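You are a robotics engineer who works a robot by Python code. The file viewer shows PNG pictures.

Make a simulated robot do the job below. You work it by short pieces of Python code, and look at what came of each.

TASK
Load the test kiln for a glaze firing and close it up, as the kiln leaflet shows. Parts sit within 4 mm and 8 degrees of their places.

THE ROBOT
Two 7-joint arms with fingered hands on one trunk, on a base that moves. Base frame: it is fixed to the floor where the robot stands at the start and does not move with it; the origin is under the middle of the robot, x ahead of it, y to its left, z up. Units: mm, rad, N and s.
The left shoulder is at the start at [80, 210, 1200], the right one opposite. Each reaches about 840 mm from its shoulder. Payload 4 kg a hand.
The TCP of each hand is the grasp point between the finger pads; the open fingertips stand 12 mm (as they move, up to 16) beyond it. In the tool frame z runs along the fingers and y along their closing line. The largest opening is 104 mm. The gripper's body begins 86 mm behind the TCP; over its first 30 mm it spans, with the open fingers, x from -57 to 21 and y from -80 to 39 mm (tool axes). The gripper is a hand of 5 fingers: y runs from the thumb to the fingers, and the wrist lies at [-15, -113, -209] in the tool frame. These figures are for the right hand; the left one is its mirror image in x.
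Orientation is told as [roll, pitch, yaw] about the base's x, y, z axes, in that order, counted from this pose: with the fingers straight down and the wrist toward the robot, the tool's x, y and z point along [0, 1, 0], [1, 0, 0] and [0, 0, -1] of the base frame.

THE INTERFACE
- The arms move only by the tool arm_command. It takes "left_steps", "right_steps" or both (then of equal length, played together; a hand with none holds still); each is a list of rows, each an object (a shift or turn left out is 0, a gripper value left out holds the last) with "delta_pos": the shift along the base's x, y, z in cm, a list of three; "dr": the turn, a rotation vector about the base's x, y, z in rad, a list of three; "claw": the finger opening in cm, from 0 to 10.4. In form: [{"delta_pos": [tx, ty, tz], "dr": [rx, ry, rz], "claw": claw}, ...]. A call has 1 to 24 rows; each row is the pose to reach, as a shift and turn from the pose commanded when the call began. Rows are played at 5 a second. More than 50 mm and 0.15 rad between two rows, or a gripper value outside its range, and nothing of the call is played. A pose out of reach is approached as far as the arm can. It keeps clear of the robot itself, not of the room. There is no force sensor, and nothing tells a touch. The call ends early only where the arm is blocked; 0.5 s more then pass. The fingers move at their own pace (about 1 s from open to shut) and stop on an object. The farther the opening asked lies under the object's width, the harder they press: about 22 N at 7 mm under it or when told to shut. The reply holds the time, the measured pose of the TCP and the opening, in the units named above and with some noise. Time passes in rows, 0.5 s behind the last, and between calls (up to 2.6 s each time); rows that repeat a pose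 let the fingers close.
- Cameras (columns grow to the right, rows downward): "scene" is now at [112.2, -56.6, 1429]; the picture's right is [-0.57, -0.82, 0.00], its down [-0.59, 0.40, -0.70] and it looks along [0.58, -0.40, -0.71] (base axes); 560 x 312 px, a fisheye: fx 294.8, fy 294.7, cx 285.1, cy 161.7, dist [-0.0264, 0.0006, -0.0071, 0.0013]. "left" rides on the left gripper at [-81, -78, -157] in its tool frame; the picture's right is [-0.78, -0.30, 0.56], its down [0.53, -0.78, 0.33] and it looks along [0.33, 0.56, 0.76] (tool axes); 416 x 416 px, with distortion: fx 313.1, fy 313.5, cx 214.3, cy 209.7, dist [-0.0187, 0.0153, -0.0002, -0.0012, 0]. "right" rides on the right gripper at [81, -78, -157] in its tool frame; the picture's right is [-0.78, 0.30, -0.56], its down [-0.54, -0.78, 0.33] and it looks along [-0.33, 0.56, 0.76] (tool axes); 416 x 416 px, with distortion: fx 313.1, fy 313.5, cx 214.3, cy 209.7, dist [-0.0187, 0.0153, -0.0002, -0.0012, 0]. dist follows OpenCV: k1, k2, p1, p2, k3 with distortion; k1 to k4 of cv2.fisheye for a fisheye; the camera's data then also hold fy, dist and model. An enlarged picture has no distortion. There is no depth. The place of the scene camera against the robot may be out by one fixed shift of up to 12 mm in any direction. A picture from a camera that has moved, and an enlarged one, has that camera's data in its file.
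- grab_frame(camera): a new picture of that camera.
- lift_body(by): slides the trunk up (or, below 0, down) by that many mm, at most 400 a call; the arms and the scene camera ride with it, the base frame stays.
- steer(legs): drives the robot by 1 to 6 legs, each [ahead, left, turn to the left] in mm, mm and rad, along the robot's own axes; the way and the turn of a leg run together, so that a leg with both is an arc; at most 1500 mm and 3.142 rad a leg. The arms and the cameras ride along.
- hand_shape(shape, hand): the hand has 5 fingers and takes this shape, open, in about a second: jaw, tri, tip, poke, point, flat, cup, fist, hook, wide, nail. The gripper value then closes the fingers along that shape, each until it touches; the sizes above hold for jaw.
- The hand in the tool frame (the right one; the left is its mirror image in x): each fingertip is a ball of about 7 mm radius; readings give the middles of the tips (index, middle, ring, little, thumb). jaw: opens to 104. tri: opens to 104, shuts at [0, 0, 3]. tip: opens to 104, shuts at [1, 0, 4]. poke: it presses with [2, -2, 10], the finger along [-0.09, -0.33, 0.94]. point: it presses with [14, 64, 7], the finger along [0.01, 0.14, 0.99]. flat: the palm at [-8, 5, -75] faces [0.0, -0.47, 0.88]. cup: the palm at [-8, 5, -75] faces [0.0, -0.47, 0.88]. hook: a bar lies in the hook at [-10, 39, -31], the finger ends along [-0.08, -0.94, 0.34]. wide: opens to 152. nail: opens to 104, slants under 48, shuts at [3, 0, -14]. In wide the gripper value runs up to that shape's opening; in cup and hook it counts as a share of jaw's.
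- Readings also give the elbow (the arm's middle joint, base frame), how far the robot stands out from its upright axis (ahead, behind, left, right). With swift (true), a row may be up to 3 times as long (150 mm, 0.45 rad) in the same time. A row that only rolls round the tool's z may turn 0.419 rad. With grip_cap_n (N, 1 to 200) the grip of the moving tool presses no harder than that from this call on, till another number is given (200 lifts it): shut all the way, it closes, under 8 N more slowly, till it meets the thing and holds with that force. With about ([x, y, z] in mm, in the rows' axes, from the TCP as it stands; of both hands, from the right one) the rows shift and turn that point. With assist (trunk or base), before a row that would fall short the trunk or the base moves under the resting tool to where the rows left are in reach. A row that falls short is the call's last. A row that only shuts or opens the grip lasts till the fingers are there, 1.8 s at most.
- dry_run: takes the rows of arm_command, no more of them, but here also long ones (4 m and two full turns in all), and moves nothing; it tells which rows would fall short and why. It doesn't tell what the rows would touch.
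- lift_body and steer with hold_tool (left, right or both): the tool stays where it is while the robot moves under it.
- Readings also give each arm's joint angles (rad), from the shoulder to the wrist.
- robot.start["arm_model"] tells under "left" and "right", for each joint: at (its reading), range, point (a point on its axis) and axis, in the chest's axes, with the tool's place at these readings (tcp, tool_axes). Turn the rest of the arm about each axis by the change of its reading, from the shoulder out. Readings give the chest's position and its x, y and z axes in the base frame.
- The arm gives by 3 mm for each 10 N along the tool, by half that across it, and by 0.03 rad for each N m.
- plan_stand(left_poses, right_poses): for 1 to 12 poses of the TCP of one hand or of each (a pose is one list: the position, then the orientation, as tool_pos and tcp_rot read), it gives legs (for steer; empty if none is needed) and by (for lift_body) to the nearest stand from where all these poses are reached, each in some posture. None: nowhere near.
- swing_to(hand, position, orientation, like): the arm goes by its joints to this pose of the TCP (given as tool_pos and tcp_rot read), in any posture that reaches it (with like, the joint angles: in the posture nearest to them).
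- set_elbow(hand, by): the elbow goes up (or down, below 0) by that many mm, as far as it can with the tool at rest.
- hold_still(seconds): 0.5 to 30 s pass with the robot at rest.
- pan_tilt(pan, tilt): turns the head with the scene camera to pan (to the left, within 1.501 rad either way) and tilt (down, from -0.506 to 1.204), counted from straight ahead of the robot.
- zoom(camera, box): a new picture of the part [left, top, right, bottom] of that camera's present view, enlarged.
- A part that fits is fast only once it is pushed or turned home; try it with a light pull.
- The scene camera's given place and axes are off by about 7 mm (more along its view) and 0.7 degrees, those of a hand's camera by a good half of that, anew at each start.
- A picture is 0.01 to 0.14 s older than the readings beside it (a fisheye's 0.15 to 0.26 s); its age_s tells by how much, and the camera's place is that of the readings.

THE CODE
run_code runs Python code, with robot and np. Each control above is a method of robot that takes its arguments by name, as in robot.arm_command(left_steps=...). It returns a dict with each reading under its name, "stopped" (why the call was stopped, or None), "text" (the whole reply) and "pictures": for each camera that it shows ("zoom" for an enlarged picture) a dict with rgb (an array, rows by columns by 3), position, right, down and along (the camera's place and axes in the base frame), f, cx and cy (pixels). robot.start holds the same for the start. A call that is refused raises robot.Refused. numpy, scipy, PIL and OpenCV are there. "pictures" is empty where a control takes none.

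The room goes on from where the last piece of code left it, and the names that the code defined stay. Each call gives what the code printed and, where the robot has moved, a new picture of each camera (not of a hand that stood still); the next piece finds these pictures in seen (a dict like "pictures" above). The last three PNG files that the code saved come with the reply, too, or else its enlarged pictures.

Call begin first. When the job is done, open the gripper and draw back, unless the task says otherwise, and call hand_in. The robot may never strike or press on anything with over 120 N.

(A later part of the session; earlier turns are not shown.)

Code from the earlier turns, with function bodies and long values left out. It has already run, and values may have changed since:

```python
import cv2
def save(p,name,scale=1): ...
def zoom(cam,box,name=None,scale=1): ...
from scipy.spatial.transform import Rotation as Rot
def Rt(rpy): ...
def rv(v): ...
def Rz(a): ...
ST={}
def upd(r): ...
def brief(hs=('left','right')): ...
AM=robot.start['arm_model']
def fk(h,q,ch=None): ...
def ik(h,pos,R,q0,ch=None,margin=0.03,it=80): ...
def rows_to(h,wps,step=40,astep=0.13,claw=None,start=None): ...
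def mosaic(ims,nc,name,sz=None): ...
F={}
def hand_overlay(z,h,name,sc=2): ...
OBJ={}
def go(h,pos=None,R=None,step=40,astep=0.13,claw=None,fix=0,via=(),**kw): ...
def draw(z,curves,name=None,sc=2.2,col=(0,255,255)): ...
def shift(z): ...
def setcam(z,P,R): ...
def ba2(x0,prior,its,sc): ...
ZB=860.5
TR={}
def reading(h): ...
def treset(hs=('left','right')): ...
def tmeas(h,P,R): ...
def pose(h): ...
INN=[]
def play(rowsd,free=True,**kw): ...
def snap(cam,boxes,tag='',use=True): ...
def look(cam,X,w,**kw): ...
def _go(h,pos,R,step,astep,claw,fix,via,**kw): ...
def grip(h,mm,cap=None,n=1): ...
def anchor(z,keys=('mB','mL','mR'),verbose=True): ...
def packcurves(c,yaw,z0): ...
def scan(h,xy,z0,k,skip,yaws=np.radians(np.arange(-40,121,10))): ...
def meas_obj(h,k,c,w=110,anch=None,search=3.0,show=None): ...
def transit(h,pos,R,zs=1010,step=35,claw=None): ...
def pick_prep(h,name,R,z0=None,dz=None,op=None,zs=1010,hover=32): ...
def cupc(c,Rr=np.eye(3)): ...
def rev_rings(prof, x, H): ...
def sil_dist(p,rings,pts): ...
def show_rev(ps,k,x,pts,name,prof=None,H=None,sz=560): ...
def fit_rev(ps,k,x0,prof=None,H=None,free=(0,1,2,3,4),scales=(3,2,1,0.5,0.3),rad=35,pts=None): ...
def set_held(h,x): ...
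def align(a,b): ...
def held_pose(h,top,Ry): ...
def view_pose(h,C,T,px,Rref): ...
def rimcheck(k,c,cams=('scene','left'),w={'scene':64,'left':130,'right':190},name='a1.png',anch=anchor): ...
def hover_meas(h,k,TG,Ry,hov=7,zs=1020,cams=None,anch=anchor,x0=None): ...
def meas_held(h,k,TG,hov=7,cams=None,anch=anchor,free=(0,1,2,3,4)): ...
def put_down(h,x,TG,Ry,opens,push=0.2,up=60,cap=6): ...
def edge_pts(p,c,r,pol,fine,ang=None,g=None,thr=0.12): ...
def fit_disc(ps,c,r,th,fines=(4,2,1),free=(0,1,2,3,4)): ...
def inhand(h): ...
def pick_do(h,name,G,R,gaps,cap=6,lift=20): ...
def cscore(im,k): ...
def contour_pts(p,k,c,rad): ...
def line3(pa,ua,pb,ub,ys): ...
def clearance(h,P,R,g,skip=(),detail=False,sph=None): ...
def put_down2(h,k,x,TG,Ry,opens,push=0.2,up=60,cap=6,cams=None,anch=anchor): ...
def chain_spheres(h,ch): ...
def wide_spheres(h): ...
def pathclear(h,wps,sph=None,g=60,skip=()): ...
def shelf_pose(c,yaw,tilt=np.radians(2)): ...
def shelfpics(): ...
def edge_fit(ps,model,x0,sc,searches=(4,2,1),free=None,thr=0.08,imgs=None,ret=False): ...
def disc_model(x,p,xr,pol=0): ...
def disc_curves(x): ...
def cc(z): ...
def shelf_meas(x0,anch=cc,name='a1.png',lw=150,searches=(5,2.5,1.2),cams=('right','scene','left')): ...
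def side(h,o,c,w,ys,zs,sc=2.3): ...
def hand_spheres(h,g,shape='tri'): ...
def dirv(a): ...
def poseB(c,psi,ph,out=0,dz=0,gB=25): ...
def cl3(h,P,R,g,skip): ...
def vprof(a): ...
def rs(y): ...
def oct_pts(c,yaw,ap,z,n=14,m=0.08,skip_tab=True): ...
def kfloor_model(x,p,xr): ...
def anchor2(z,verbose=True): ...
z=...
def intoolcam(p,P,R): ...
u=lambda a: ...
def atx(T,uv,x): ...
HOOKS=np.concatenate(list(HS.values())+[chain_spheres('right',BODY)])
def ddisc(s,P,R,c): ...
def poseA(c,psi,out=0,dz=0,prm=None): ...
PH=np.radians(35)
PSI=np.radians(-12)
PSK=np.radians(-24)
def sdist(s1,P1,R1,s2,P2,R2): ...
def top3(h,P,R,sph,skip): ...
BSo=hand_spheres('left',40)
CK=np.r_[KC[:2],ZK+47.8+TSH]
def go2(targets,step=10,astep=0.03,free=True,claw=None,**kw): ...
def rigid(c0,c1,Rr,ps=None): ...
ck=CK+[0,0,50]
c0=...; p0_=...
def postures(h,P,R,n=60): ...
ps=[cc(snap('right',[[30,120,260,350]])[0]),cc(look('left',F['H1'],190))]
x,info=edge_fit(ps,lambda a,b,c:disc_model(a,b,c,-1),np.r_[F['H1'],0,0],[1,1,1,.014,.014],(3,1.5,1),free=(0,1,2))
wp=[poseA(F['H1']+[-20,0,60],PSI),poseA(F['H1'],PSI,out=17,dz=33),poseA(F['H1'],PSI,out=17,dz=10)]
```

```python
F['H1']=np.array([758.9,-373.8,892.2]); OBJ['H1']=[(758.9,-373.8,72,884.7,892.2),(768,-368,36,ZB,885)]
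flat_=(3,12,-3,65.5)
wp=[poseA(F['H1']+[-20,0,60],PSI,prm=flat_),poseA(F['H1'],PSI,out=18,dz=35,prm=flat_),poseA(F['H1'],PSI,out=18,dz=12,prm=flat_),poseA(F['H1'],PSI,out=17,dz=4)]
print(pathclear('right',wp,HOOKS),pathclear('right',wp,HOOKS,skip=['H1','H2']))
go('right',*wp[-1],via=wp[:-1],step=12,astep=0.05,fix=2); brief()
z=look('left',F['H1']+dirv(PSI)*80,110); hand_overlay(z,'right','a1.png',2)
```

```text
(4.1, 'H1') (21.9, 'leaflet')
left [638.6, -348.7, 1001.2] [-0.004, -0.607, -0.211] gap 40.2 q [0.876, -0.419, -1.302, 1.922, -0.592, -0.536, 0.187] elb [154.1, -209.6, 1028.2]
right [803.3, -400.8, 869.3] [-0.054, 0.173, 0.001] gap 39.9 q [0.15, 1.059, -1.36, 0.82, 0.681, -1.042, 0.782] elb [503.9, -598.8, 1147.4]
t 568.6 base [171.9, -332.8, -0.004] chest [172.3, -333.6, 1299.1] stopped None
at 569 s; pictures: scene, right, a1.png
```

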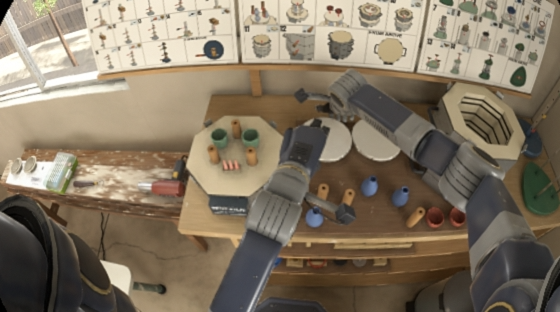

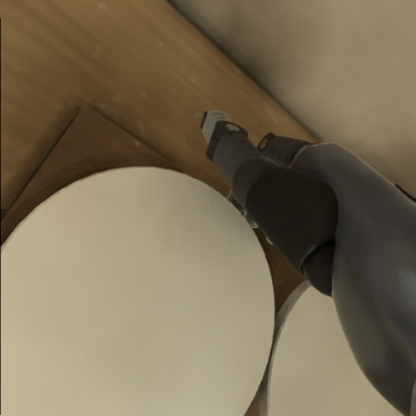

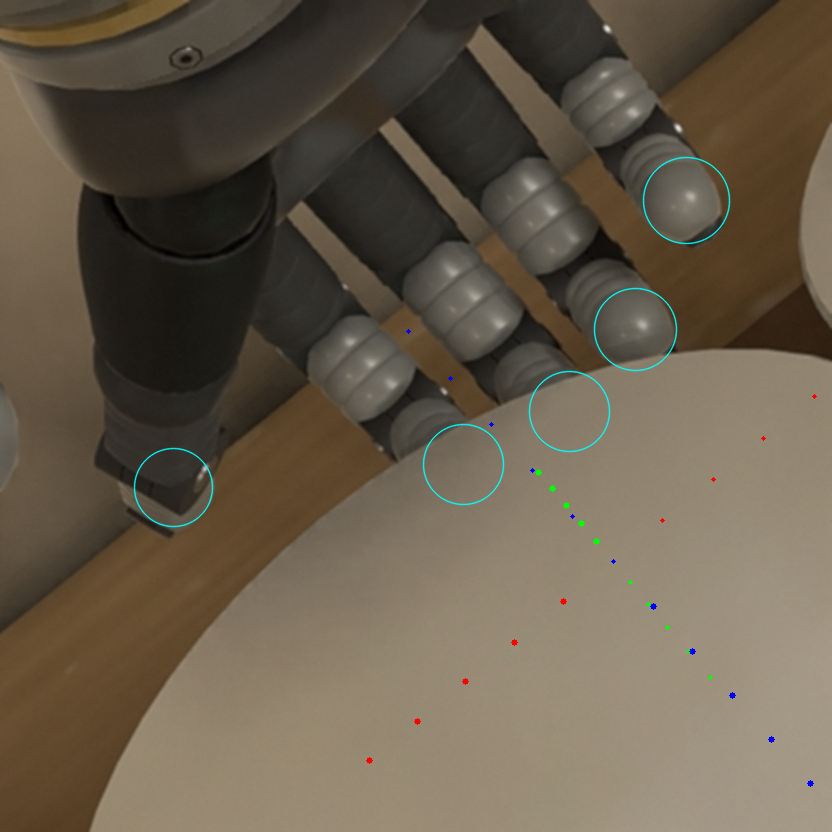

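```python
dm=lambda a,b,c:disc_model(a,b,c,-1)
def relcheck(cam,box,c):
    p=cc(snap(cam,[box])[0]); x,info=edge_fit([p],dm,np.r_[c,0,0],[1,1,1,.014,.014],(3,1.5,1),free=(0,1)); print(cam,'sees shelf off by',x[:2]-c[:2],info); return p,x
RB=[0,130,286,416]
p,x=relcheck('right',RB,F['H1'])
go('right',*poseA(F['H1'],PSI,out=17,dz=-1),step=3,fix=1)
go('right',*poseA(F['H1'],PSI,out=0,dz=-1),step=3,free=False); print(INN[-1])
p,x=relcheck('right',RB,F['H1'])
wp=[poseB(F['H1'],PSI,PH,out=45,dz=50),poseB(F['H1'],PSI,PH,out=25,dz=22),poseB(F['H1'],PSI,PH,out=22,dz=3)]
print(pathclear('left',wp,BSo),pathclear('left',wp,BSo,skip=['H1']))
go('left',*wp[-1],via=wp[:-1],step=10,fix=2); brief()
LB=[150,110,416,376]
p2,x2=relcheck('left',LB,F['H1']); mosaic([draw(p,disc_curves(x),sc=1.6),draw(p2,disc_curves(x2),sc=1.6)],2,'a1.png')
```

```text
right sees shelf off by [-0.66  0.66] (52, 52, [52])
(np.float64(16.999999999999986), array([-0.14, -0.14,  0.29]), array([-2.6 , -2.53,  0.46]))
right sees shelf off by [-0.62  0.05] (86, 88, [88])
(5.9, 'H1') (11.0, 'L1')
left [685.7, -359.2, 894.4] [0.001, -0.614, -0.215] gap 40.2 q [1.197, -0.405, -1.414, 1.487, -0.674, -0.176, 0.279] elb [186.2, -226.6, 1023.6]
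right [786.8, -397.0, 865.5] [-0.055, 0.174, 0.0] gap 39.9 q [0.183, 1.038, -1.403, 0.901, 0.656, -1.059, 0.841] elb [500.0, -608.0, 1143.1]
t 576.1 base [171.9, -332.8, -0.004] chest [171.9, -332.6, 1299.0] stopped None
left sees shelf off by [-0.58  0.68] (67, 102, [102])
at 576 s; pictures: scene, right, left, a1.png
```

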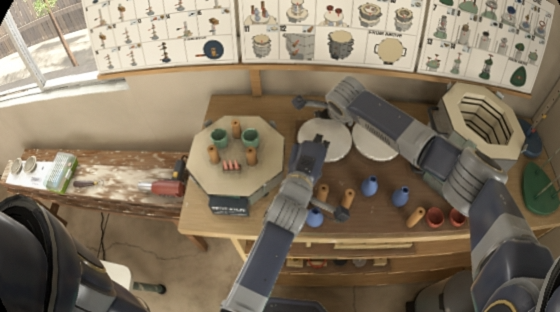

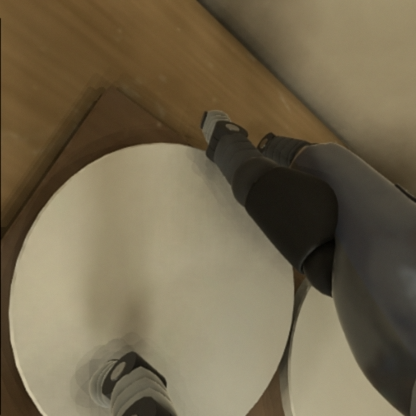

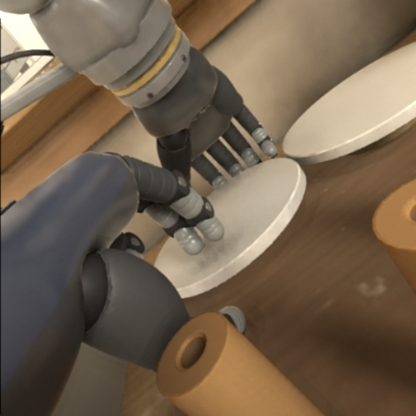

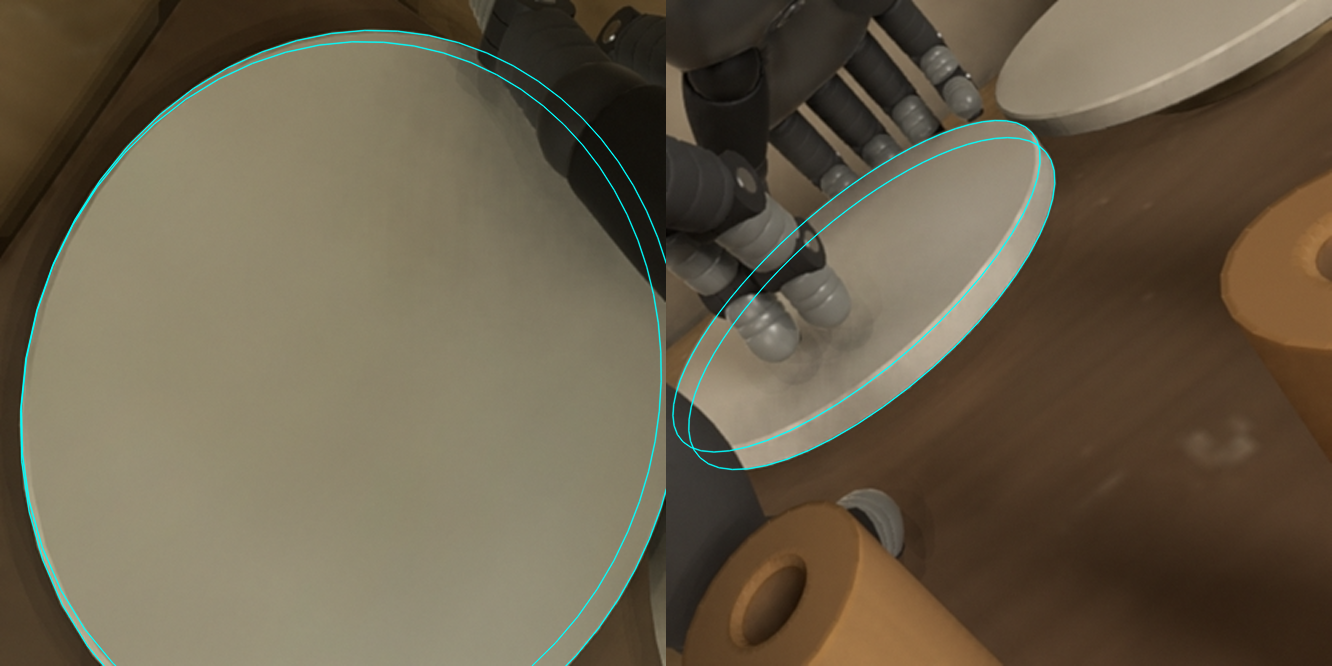

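```python
import inspect
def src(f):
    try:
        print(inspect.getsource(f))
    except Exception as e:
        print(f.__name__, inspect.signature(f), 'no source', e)
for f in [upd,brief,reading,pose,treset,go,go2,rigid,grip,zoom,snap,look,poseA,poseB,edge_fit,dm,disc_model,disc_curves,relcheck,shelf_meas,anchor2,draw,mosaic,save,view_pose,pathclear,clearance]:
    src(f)
print(RB,LB,PSI,PSK,PH,CK,F)
```

```text
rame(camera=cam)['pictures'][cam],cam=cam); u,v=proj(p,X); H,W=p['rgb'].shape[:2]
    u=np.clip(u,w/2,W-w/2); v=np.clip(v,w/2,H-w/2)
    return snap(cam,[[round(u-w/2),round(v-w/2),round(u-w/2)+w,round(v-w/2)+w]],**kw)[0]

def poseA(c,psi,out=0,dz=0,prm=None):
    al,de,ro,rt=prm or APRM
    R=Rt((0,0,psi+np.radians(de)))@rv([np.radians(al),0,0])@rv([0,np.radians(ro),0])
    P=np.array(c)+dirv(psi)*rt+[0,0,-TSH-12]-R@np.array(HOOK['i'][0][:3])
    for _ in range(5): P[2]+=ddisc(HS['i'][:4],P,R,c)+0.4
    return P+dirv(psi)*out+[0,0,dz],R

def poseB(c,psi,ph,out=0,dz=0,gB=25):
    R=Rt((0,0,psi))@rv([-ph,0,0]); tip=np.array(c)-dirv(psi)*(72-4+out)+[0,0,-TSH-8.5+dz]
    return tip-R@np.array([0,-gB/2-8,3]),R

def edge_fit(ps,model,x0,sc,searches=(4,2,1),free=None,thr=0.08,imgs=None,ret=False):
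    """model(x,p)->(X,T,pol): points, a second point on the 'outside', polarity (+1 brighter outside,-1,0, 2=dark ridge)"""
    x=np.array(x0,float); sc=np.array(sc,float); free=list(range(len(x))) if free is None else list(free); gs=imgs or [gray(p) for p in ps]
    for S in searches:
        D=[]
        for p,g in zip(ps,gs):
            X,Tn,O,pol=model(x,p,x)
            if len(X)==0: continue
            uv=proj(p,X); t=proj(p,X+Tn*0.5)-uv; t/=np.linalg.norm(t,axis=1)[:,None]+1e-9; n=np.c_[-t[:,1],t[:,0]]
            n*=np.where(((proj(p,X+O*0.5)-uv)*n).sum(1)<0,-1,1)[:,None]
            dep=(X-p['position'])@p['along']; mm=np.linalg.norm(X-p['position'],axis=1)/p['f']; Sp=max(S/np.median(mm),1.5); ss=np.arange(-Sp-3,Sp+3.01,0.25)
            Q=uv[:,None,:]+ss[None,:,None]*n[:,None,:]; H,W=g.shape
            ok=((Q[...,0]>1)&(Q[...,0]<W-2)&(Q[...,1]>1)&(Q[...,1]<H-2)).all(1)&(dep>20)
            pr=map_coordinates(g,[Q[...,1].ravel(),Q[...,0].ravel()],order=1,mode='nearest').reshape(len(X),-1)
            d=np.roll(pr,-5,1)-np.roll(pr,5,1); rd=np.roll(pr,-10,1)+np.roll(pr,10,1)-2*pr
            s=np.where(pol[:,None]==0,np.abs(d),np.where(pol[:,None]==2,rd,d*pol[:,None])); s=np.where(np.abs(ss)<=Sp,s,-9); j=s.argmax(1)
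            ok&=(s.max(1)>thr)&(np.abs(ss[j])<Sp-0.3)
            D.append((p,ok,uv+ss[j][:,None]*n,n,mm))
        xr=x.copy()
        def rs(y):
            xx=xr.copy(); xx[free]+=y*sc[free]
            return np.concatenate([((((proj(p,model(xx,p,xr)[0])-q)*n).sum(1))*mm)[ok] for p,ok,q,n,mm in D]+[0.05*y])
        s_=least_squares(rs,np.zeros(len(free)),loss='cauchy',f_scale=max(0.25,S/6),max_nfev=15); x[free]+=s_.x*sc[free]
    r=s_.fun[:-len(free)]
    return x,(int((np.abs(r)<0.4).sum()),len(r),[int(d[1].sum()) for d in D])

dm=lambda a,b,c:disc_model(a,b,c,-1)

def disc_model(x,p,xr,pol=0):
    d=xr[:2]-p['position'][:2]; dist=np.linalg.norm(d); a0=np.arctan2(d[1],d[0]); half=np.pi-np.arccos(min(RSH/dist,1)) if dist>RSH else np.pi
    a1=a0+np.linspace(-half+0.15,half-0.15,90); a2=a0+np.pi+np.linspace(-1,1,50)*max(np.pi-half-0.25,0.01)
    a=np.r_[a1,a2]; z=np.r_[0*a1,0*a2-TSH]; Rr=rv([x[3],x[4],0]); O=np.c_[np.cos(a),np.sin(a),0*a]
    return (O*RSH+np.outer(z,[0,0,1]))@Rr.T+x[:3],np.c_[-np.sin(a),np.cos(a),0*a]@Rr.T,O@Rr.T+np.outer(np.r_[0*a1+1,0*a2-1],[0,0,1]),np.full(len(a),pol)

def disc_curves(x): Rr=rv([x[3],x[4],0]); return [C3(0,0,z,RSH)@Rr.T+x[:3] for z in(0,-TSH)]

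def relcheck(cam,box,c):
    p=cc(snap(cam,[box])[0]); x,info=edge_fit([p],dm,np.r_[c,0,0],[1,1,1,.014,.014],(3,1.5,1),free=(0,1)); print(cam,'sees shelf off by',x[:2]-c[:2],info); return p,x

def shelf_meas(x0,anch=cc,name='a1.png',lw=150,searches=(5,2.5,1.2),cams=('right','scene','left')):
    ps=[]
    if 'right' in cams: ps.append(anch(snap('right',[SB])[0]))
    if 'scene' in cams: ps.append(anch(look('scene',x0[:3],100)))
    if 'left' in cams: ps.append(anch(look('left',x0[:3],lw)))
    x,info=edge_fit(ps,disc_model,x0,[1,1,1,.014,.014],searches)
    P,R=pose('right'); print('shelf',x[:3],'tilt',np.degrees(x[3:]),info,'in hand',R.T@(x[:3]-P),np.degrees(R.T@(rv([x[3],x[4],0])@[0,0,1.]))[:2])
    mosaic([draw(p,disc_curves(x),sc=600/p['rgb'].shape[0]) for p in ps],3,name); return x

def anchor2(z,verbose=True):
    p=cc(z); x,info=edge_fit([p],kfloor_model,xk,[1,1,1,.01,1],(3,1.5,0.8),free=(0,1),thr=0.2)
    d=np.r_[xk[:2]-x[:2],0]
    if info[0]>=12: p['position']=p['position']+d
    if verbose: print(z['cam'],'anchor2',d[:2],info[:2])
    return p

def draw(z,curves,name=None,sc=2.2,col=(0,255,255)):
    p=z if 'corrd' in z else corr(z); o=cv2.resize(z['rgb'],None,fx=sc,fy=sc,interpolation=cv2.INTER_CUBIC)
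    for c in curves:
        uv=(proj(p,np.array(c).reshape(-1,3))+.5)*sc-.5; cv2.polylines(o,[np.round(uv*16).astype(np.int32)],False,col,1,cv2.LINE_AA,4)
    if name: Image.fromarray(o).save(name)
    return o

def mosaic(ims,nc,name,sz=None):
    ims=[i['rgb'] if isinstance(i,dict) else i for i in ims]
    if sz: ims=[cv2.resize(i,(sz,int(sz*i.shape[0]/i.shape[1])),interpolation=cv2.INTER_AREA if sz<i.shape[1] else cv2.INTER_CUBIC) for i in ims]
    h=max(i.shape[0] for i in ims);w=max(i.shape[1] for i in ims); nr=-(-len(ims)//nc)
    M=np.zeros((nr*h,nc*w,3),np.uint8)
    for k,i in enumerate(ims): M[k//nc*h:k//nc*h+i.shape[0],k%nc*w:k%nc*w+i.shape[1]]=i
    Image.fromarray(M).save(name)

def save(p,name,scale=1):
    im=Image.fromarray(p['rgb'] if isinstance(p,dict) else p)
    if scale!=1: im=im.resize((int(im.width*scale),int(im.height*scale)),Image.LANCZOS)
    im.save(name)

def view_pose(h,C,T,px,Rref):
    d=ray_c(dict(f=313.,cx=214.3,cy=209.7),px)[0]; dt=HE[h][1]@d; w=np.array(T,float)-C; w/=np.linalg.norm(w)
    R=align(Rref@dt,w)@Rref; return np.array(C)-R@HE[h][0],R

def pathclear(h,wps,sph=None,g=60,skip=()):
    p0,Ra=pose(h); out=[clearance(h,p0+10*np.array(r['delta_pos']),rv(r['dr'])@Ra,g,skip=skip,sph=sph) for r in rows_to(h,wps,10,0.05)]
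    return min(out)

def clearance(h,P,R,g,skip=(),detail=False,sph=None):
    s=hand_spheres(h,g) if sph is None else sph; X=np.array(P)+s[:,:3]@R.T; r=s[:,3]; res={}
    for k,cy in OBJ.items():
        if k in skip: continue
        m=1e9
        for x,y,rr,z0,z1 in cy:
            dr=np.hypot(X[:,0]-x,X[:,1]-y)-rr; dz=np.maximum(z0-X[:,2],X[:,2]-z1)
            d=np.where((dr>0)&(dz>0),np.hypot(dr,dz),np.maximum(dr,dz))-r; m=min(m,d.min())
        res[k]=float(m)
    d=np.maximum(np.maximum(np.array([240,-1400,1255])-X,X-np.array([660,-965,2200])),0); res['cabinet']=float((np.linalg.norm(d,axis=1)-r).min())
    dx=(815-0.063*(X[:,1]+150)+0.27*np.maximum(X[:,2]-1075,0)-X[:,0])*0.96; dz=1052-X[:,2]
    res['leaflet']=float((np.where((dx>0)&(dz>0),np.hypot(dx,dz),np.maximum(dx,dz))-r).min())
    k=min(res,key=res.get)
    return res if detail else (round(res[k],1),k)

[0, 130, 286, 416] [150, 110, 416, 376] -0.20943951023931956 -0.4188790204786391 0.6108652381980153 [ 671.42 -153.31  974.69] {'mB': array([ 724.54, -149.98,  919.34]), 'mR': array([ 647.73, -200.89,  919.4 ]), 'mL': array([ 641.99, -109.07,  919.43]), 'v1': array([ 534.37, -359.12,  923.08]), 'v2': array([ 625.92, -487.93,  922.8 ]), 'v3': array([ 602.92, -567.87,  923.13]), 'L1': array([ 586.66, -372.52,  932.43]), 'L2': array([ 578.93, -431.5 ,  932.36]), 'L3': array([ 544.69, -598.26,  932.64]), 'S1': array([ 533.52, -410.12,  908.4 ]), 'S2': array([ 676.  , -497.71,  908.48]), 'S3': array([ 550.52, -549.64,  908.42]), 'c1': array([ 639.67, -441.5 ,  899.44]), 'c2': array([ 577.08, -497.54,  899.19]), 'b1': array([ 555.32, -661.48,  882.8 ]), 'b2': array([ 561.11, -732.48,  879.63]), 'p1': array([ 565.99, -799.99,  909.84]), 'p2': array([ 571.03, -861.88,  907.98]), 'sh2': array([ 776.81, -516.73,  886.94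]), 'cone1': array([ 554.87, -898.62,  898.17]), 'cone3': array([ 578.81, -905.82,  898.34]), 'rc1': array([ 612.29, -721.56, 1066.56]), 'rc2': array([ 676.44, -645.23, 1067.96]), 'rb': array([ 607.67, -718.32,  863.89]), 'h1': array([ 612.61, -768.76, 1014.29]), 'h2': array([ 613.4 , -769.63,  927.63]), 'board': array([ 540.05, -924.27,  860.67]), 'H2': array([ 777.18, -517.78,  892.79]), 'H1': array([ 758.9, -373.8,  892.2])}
at 576 s; pictures: none, as the robot has not moved
```

```python
ims=[robot.grab_frame(camera=c)['pictures'][c] for c in ('scene','left','right')]
save(ims[0],'a1.png',2.5); mosaic([cv2.resize(i['rgb'],None,fx=2,fy=2,interpolation=cv2.INTER_CUBIC) for i in ims[1:]],2,'a2.png')
brief(); print(pose('left'),poseB(F['H1'],PSI,PH,22,3)); print(pose('right'),poseA(F['H1'],PSI,0,-1))
```

```text
left [685.7, -359.2, 894.4] [0.001, -0.614, -0.215] gap 40.2 q [1.197, -0.405, -1.414, 1.487, -0.674, -0.176, 0.279] elb [186.2, -226.6, 1023.6]
right [786.8, -397.0, 865.5] [-0.055, 0.174, 0.0] gap 39.9 q [0.183, 1.038, -1.403, 0.901, 0.656, -1.059, 0.841] elb [500.0, -608.0, 1143.1]
t 576.1 base [171.9, -332.8, -0.004] chest [171.9, -332.6, 1299.0] stopped None
(array([ 685.41, -358.55,  893.44]), array([[ 0.21,  0.8 ,  0.56],
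       [ 0.98, -0.17, -0.12],
       [ 0.  ,  0.57, -0.82]])) (array([ 685.61, -358.22,  893.42]), array([[ 0.21,  0.8 ,  0.56],
       [ 0.98, -0.17, -0.12],
       [ 0.  ,  0.57, -0.82]]))
(array([ 786.73, -396.78,  865.36]), array([[-0.01,  0.98, -0.17],
       [ 1.  ,  0.  , -0.05],
       [-0.05, -0.17, -0.98]])) (array([ 786.74, -396.96,  865.41]), array([[-0.01,  0.98, -0.17],
       [ 1.  ,  0.  , -0.05],
       [-0.05, -0.17, -0.98]]))
at 576 s; pictures: a1.png, a2.png
```

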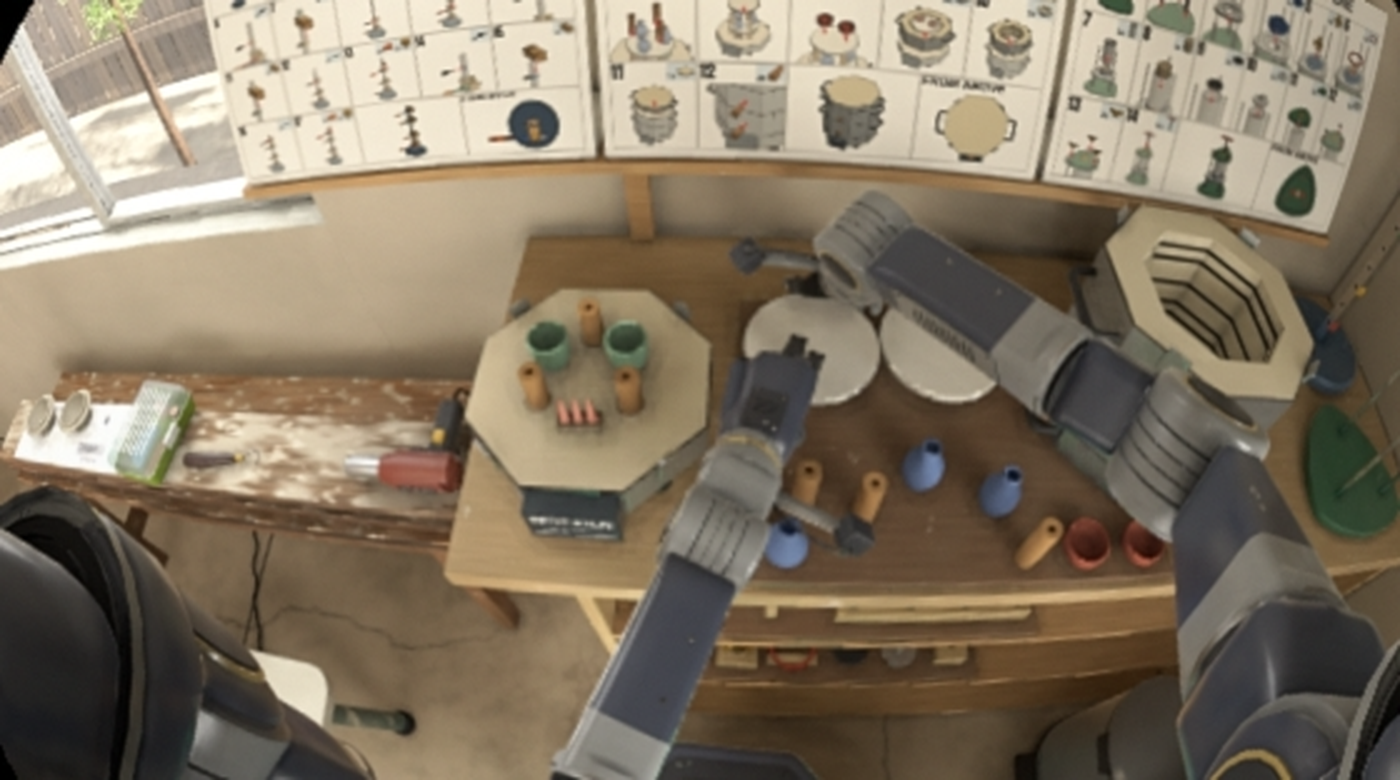

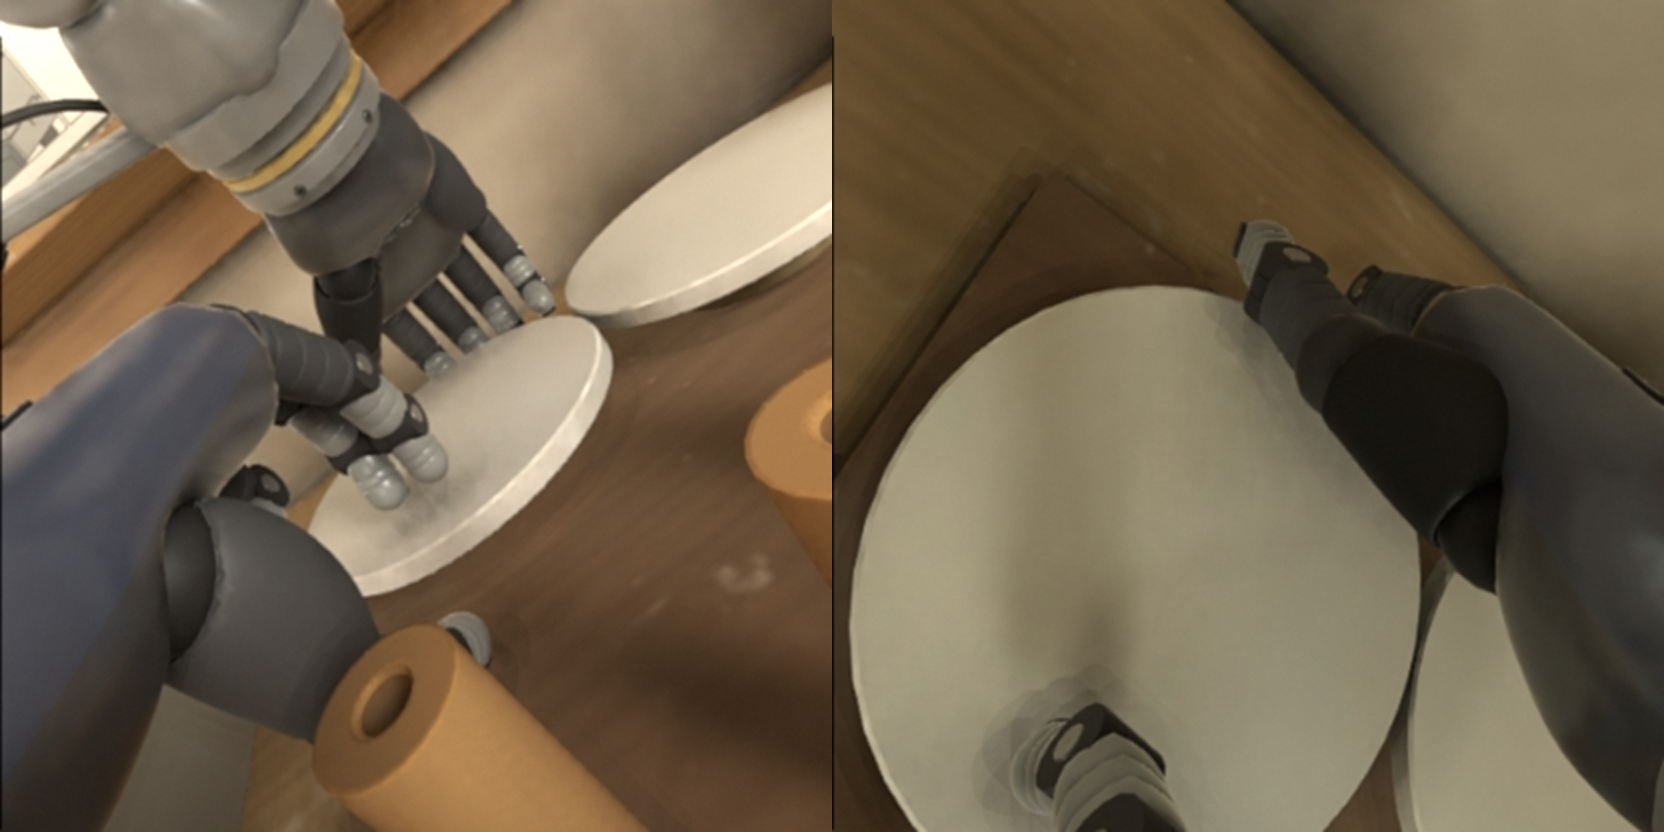

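```python
c=F['H1']
P,R=poseB(c,PSI,PH,11,0); go('left',P,R,step=4,free=False)
p1,x1=relcheck('right',RB,c); p2,x2=relcheck('left',LB,c)
P,R=poseB(c,PSI,PH,0,0); go('left',P,R,step=3,free=False)
p3,x3=relcheck('right',RB,c); p4,x4=relcheck('left',LB,c)
mosaic([draw(p,disc_curves(np.r_[c,0,0]),sc=700/p['rgb'].shape[0]) for p in (p3,p4)],2,'a1.png'); brief()
```

```text
right sees shelf off by [-0.71  0.14] (85, 86, [86])
left sees shelf off by [-2.34  0.65] (90, 92, [92])
right sees shelf off by [-0.65  0.15] (85, 87, [87])
left sees shelf off by [-0.47 -0.13] (66, 91, [91])
left [707.5, -362.0, 891.5] [0.002, -0.61, -0.203] gap 40.2 q [1.384, -0.419, -1.566, 1.412, -0.67, -0.169, 0.258] elb [206.6, -237.0, 1023.7]
right [786.7, -397.2, 865.6] [-0.055, 0.174, 0.0] gap 39.9 q [0.185, 1.038, -1.403, 0.901, 0.656, -1.061, 0.843] elb [500.0, -608.0, 1143.1]
t 578.2 base [171.9, -332.8, -0.004] chest [171.9, -332.8, 1299.0] stopped None
at 578 s; pictures: scene, left, a1.png
```

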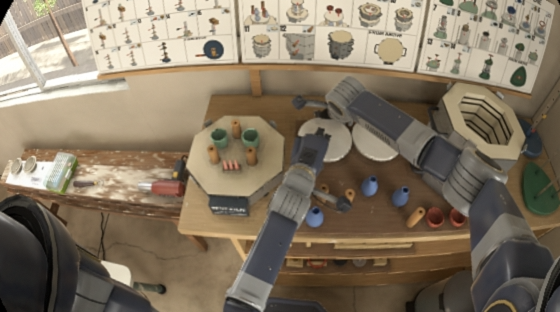

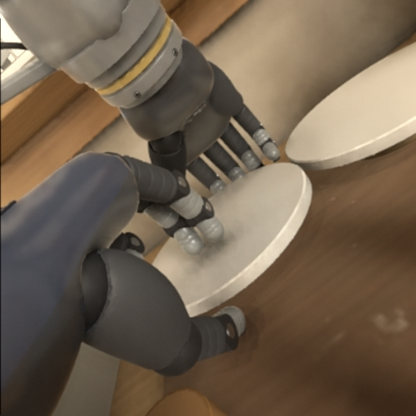

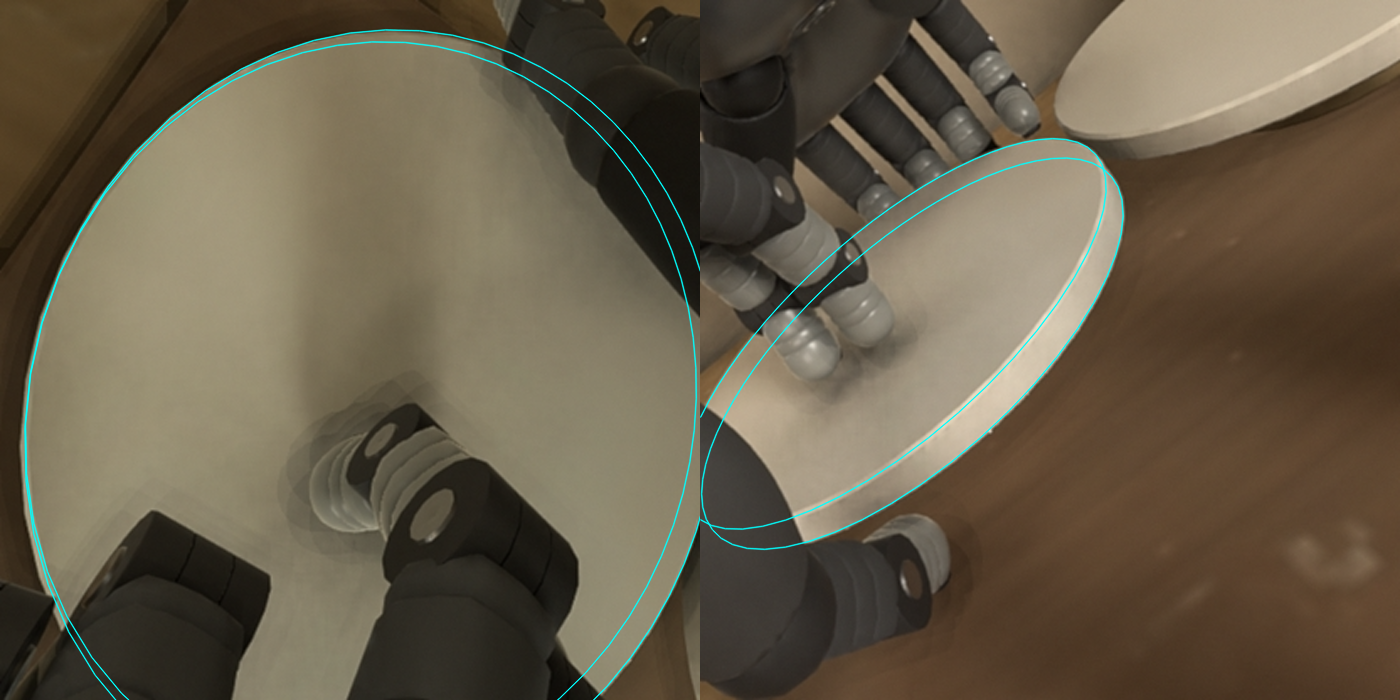

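```python
P,R=poseA(c,PSI,0,0); go('right',P,R,step=3,free=False)
ims=[]
for g in (32,27,24):
    grip('left',g,cap=4); print(g,ST['left_finger_gap'])
    p3,x3=relcheck('right',RB,c); p4,x4=relcheck('left',LB,c); ims.append(draw(p4,disc_curves(np.r_[c,0,0]),sc=650/p4['rgb'].shape[0]))
mosaic(ims,3,'a1.png'); brief(); print([k for k in ST])
```

```text
32 33.7
right sees shelf off by [ 1.48 -0.56] (74, 84, [84])
left sees shelf off by [2.   0.04] (67, 83, [83])
27 32.2
right sees shelf off by [ 2.   -0.81] (74, 84, [84])
left sees shelf off by [1.33 0.54] (45, 74, [74])
24 31.1
right sees shelf off by [ 2.13 -0.96] (74, 83, [83])
left sees shelf off by [1.44 0.29] (53, 76, [76])
left [707.6, -362.5, 892.0] [0.001, -0.614, -0.204] gap 31.1 q [1.384, -0.421, -1.564, 1.41, -0.674, -0.166, 0.257] elb [207.9, -239.6, 1023.1]
right [785.1, -396.6, 866.2] [-0.055, 0.174, 0.0] gap 39.9 q [0.187, 1.038, -1.403, 0.908, 0.654, -1.066, 0.845] elb [498.5, -607.7, 1142.6]
t 580.8 base [171.9, -332.8, -0.004] chest [171.9, -332.6, 1299.0] stopped None
['stopped', 'text', 't', 'left_tool_pos', 'left_tcp_rot', 'left_finger_gap', 'left_shape', 'left_fingertips', 'left_joint angles', 'left_elbow', 'right_tool_pos', 'right_tcp_rot', 'right_finger_gap', 'right_shape', 'right_fingertips', 'right_joint angles', 'right_elbow', 'trunk travel left (down, up)', 'robot x, y, heading', 'stands out', 'chest position', 'chest axes', 'head pan, tilt', "right joints allow a turn about the tool's z of", "left joints allow a turn about the tool's z of", 'stopped in row 4 (right hand)']
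at 581 s; pictures: scene, left, a1.png
```

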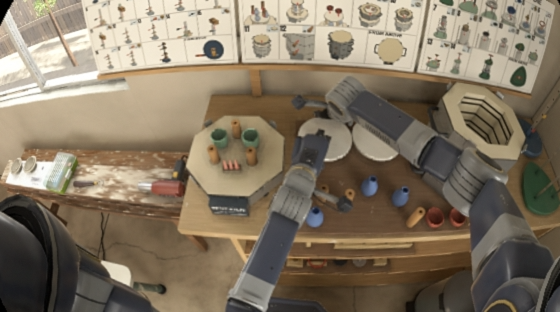

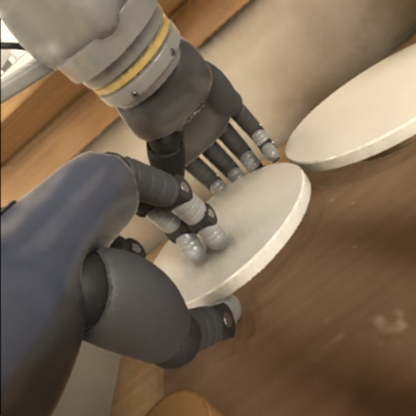

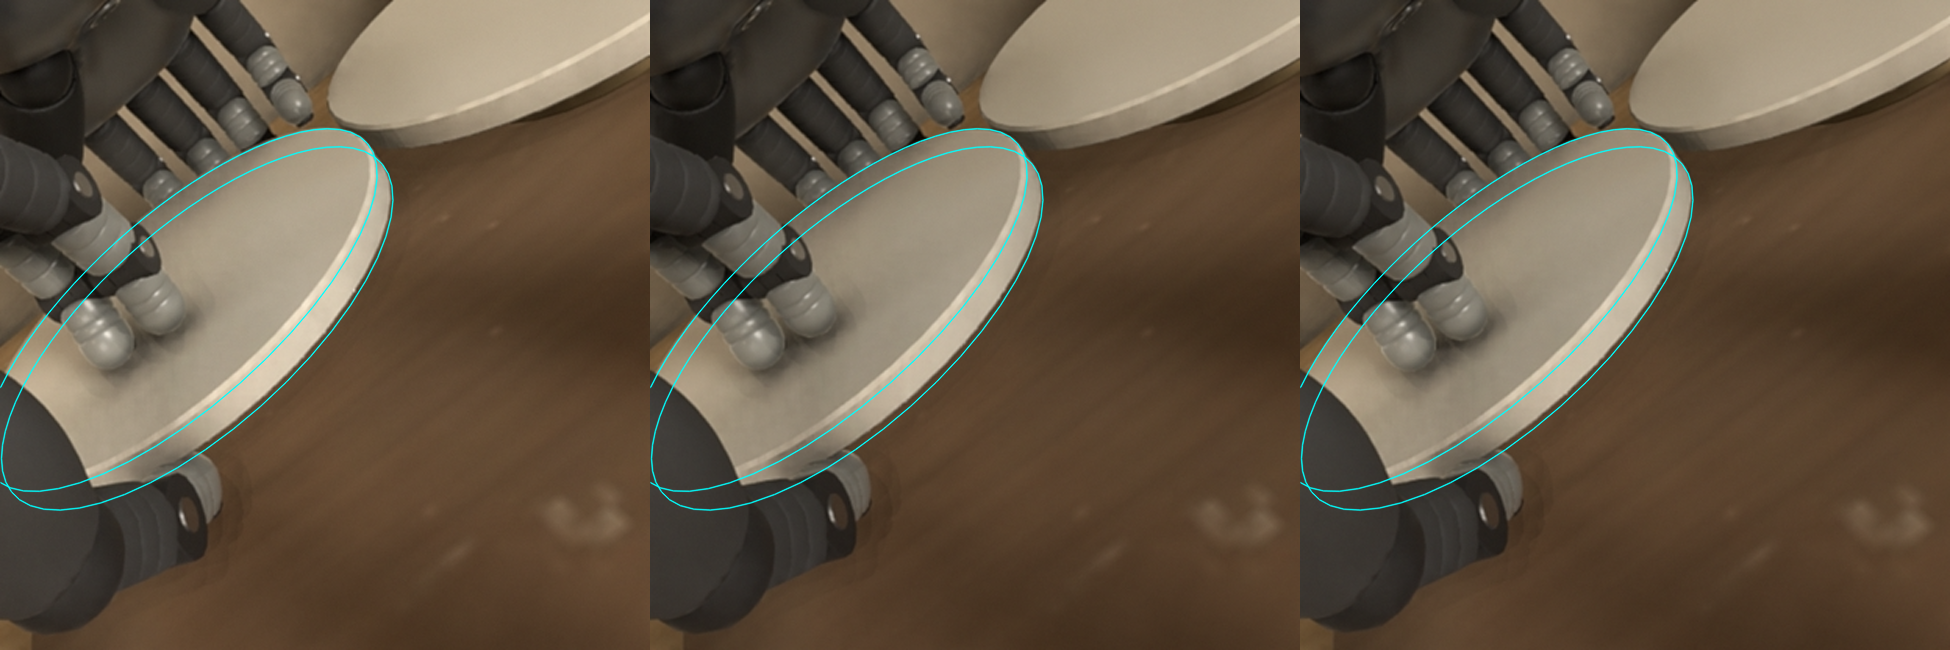

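```python
def smeas(x0,name='a1.png',anch=cc,searches=(4,2,1),free=None,cams=('right','left')):
    ps=[anch(snap(k,[{'right':RB,'left':LB}[k]])[0]) for k in cams]
    x,info=edge_fit(ps,dm,x0,[1,1,1,.014,.014],searches,free=free)
    print('shelf',x[:3],'tilt',np.degrees(x[3:]),info)
    for h in('left','right'):
        P,R=pose(h); print('  in',h,R.T@(x[:3]-P),np.degrees(R.T@(rv([x[3],x[4],0])@[0,0,1.]))[:2])
    mosaic([draw(p,disc_curves(x),sc=700/p['rgb'].shape[0]) for p in ps],2,name); return x
x=smeas(np.r_[c+[2,-1,1],0,0.01])
P,R=pose('left'); print(ST['left_fingertips']); print(ST['right_fingertips'])
z=zoom('left',[170,220,290,340]); z2=zoom('left',[190,120,310,240]); mosaic([z,z2],2,'a2.png',700)
```

```text
shelf [ 761.36 -374.68  891.86] tilt [0.46 0.5 ] (137, 160, [77, 83])
  in left [-0.36 46.14 30.47] [-0.36 33.35]
  in right [ 21.16 -29.12 -21.69] [-3.41 -9.44]
[[-7.6, 20.4, 2.6], [8.5, 22.0, 3.0], [25.5, -6.9, -61.4], [37.1, -5.8, -68.1], [-0.3, -20.4, 2.5]]
[[8.5, 33.2, -16.1], [-10.9, 37.3, -9.7], [-28.1, 31.0, -15.7], [-47.0, 22.1, -30.1], [50.0, 48.2, -41.9]]
at 581 s; pictures: a1.png, a2.png
```

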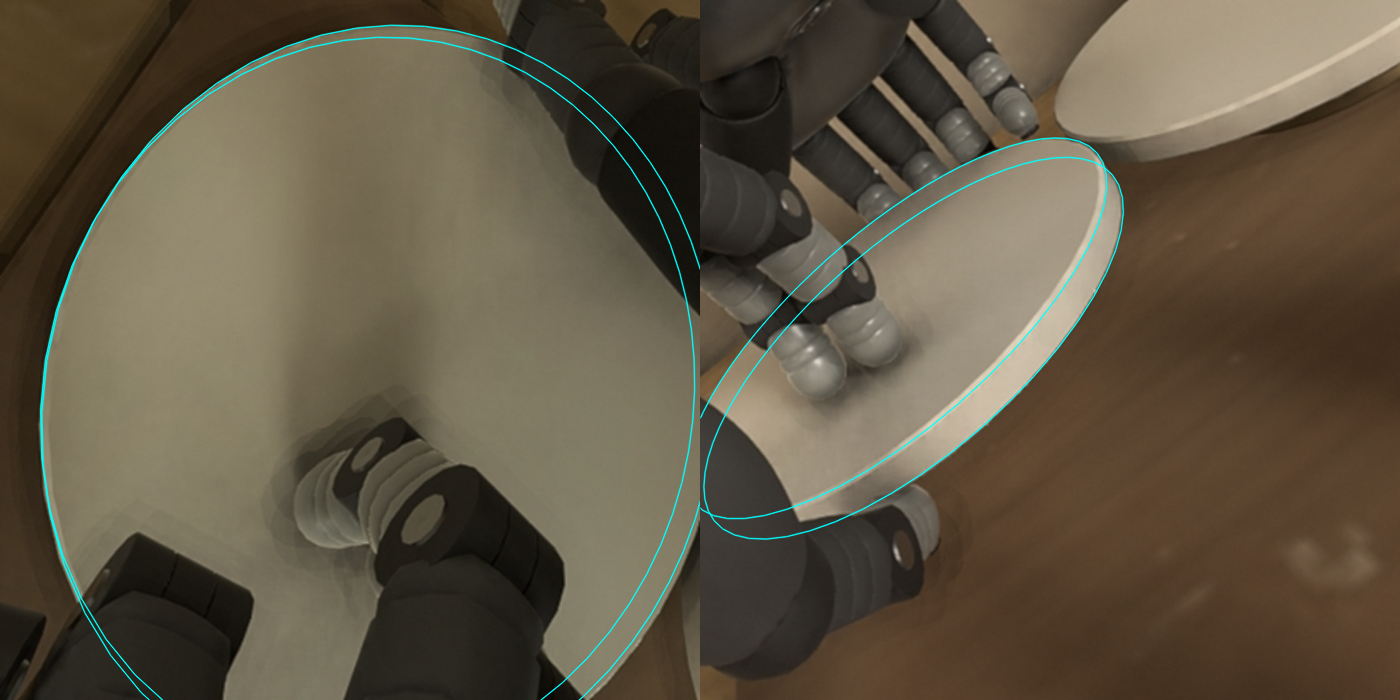

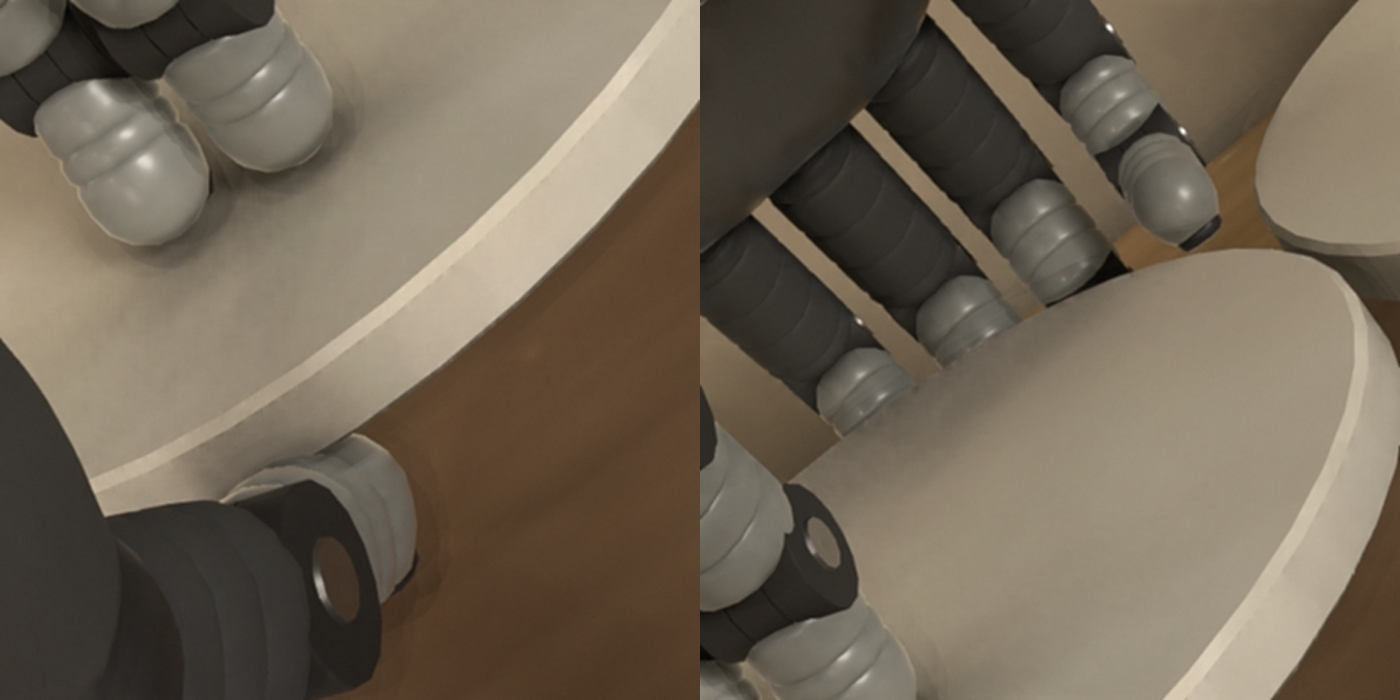

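```python
c0=x[:3].copy()
go2([rigid(c0,c0+[0,0,6],np.eye(3))],step=2,free=False)
x=smeas(x+[0,0,5,0,0]); print(ST['left_fingertips'],ST['left_finger_gap']); print(ST['right_fingertips']); brief()
```

```text
shelf [ 761.49 -374.61  897.7 ] tilt [-1.36  1.01] (149, 162, [85, 77])
  in left [-0.19 46.09 30.55] [ 1.52 33.46]
  in right [ 21.21 -28.99 -21.74] [-1.6  -8.94]
[[-7.4, 19.5, 3.7], [7.9, 20.8, 3.0], [25.5, -6.9, -61.4], [37.1, -5.8, -68.1], [-0.3, -21.0, 3.3]] 28.3
[[8.0, 33.8, -15.8], [-10.9, 37.3, -9.7], [-28.1, 31.0, -15.7], [-47.0, 22.1, -30.1], [50.0, 48.2, -41.9]]
left [708.8, -364.0, 896.3] [-0.001, -0.612, -0.205] gap 28.3 q [1.382, -0.419, -1.573, 1.428, -0.668, -0.185, 0.255] elb [206.8, -238.0, 1025.5]
right [785.9, -397.0, 872.2] [-0.055, 0.175, 0.0] gap 39.9 q [0.194, 1.045, -1.398, 0.923, 0.66, -1.082, 0.841] elb [499.0, -612.1, 1144.5]
t 581.9 base [171.9, -332.8, -0.004] chest [172.2, -332.8, 1299.0] stopped None
at 582 s; pictures: scene, right, left, a1.png
```

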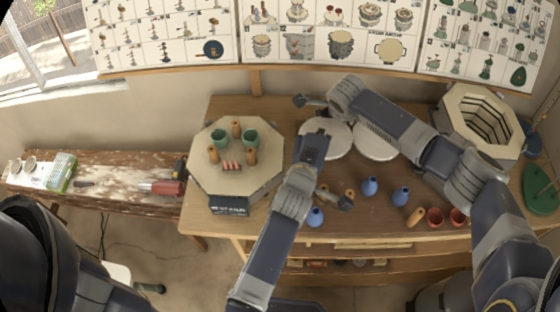

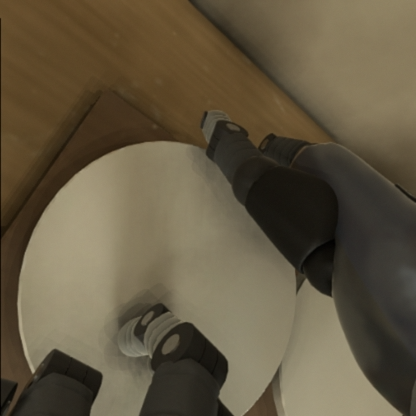

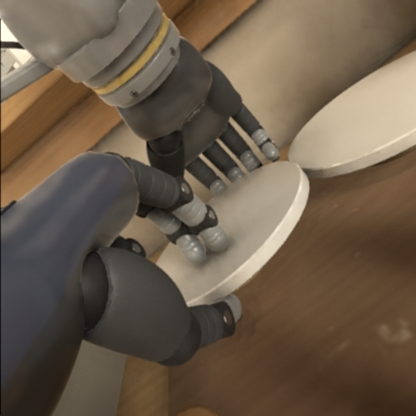

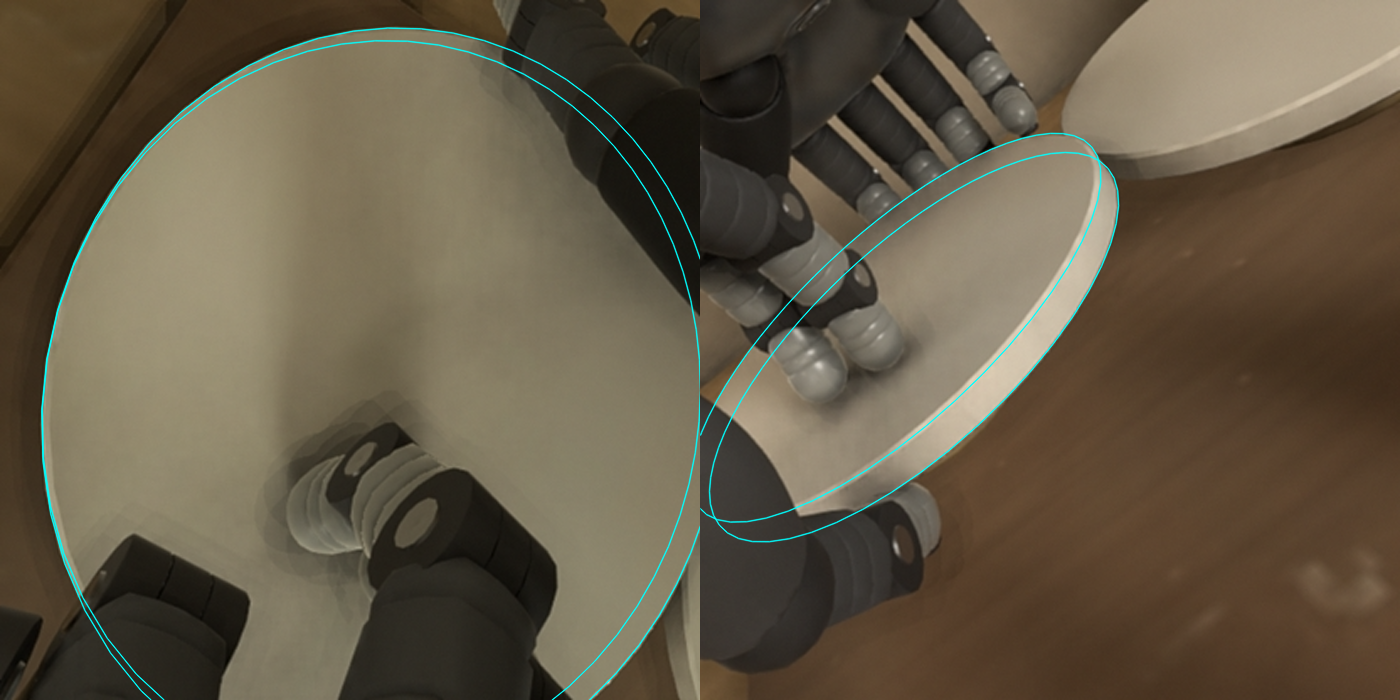

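```python
grip('left',20.5,cap=5); print(ST['left_fingertips'],ST['left_finger_gap'])
x=smeas(x)
c0=x[:3].copy()
go2([rigid(c0,c0+[0,0,6],np.eye(3))],step=2,free=False)
x=smeas(x+[0,0,6,0,0]); print(ST['left_fingertips'],ST['left_finger_gap']); print(ST['right_fingertips']); brief()
```

```text
[[-8.5, 19.8, 4.3], [8.4, 21.3, 4.3], [25.6, -5.1, -64.1], [37.0, -5.9, -69.4], [0.1, -20.4, 2.1]] 25.7
shelf [ 761.98 -374.04  897.1 ] tilt [-2.1   1.33] (137, 152, [78, 74])
  in left [ 0.47 46.04 31.25] [ 2.32 33.58]
  in right [ 21.81 -28.41 -21.26] [-0.86 -8.62]
shelf [ 762.18 -374.59  903.14] tilt [-1.27  1.57] (146, 156, [78, 78])
  in left [ 0.16 46.11 31.4 ] [ 1.58 33.95]
  in right [ 21.38 -28.36 -21.49] [-1.72 -8.41]
[[-8.5, 19.8, 4.3], [8.4, 21.3, 4.3], [25.6, -5.1, -64.1], [37.0, -5.9, -69.4], [0.1, -20.4, 2.1]] 25.3
[[7.4, 33.7, -15.4], [-10.9, 37.3, -9.7], [-28.1, 31.0, -15.7], [-47.0, 22.1, -30.1], [50.0, 48.2, -41.9]]
left [708.0, -363.3, 902.3] [0.002, -0.614, -0.202] gap 25.3 q [1.379, -0.414, -1.585, 1.449, -0.658, -0.208, 0.251] elb [206.9, -237.2, 1023.2]
right [787.4, -397.8, 876.9] [-0.054, 0.176, 0.0] gap 39.9 q [0.195, 1.052, -1.393, 0.932, 0.663, -1.096, 0.838] elb [500.3, -612.2, 1147.0]
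t 583.4 base [171.9, -332.8, -0.004] chest [172.3, -332.7, 1299.0] stopped None
at 583 s; pictures: scene, right, left, a1.png
```

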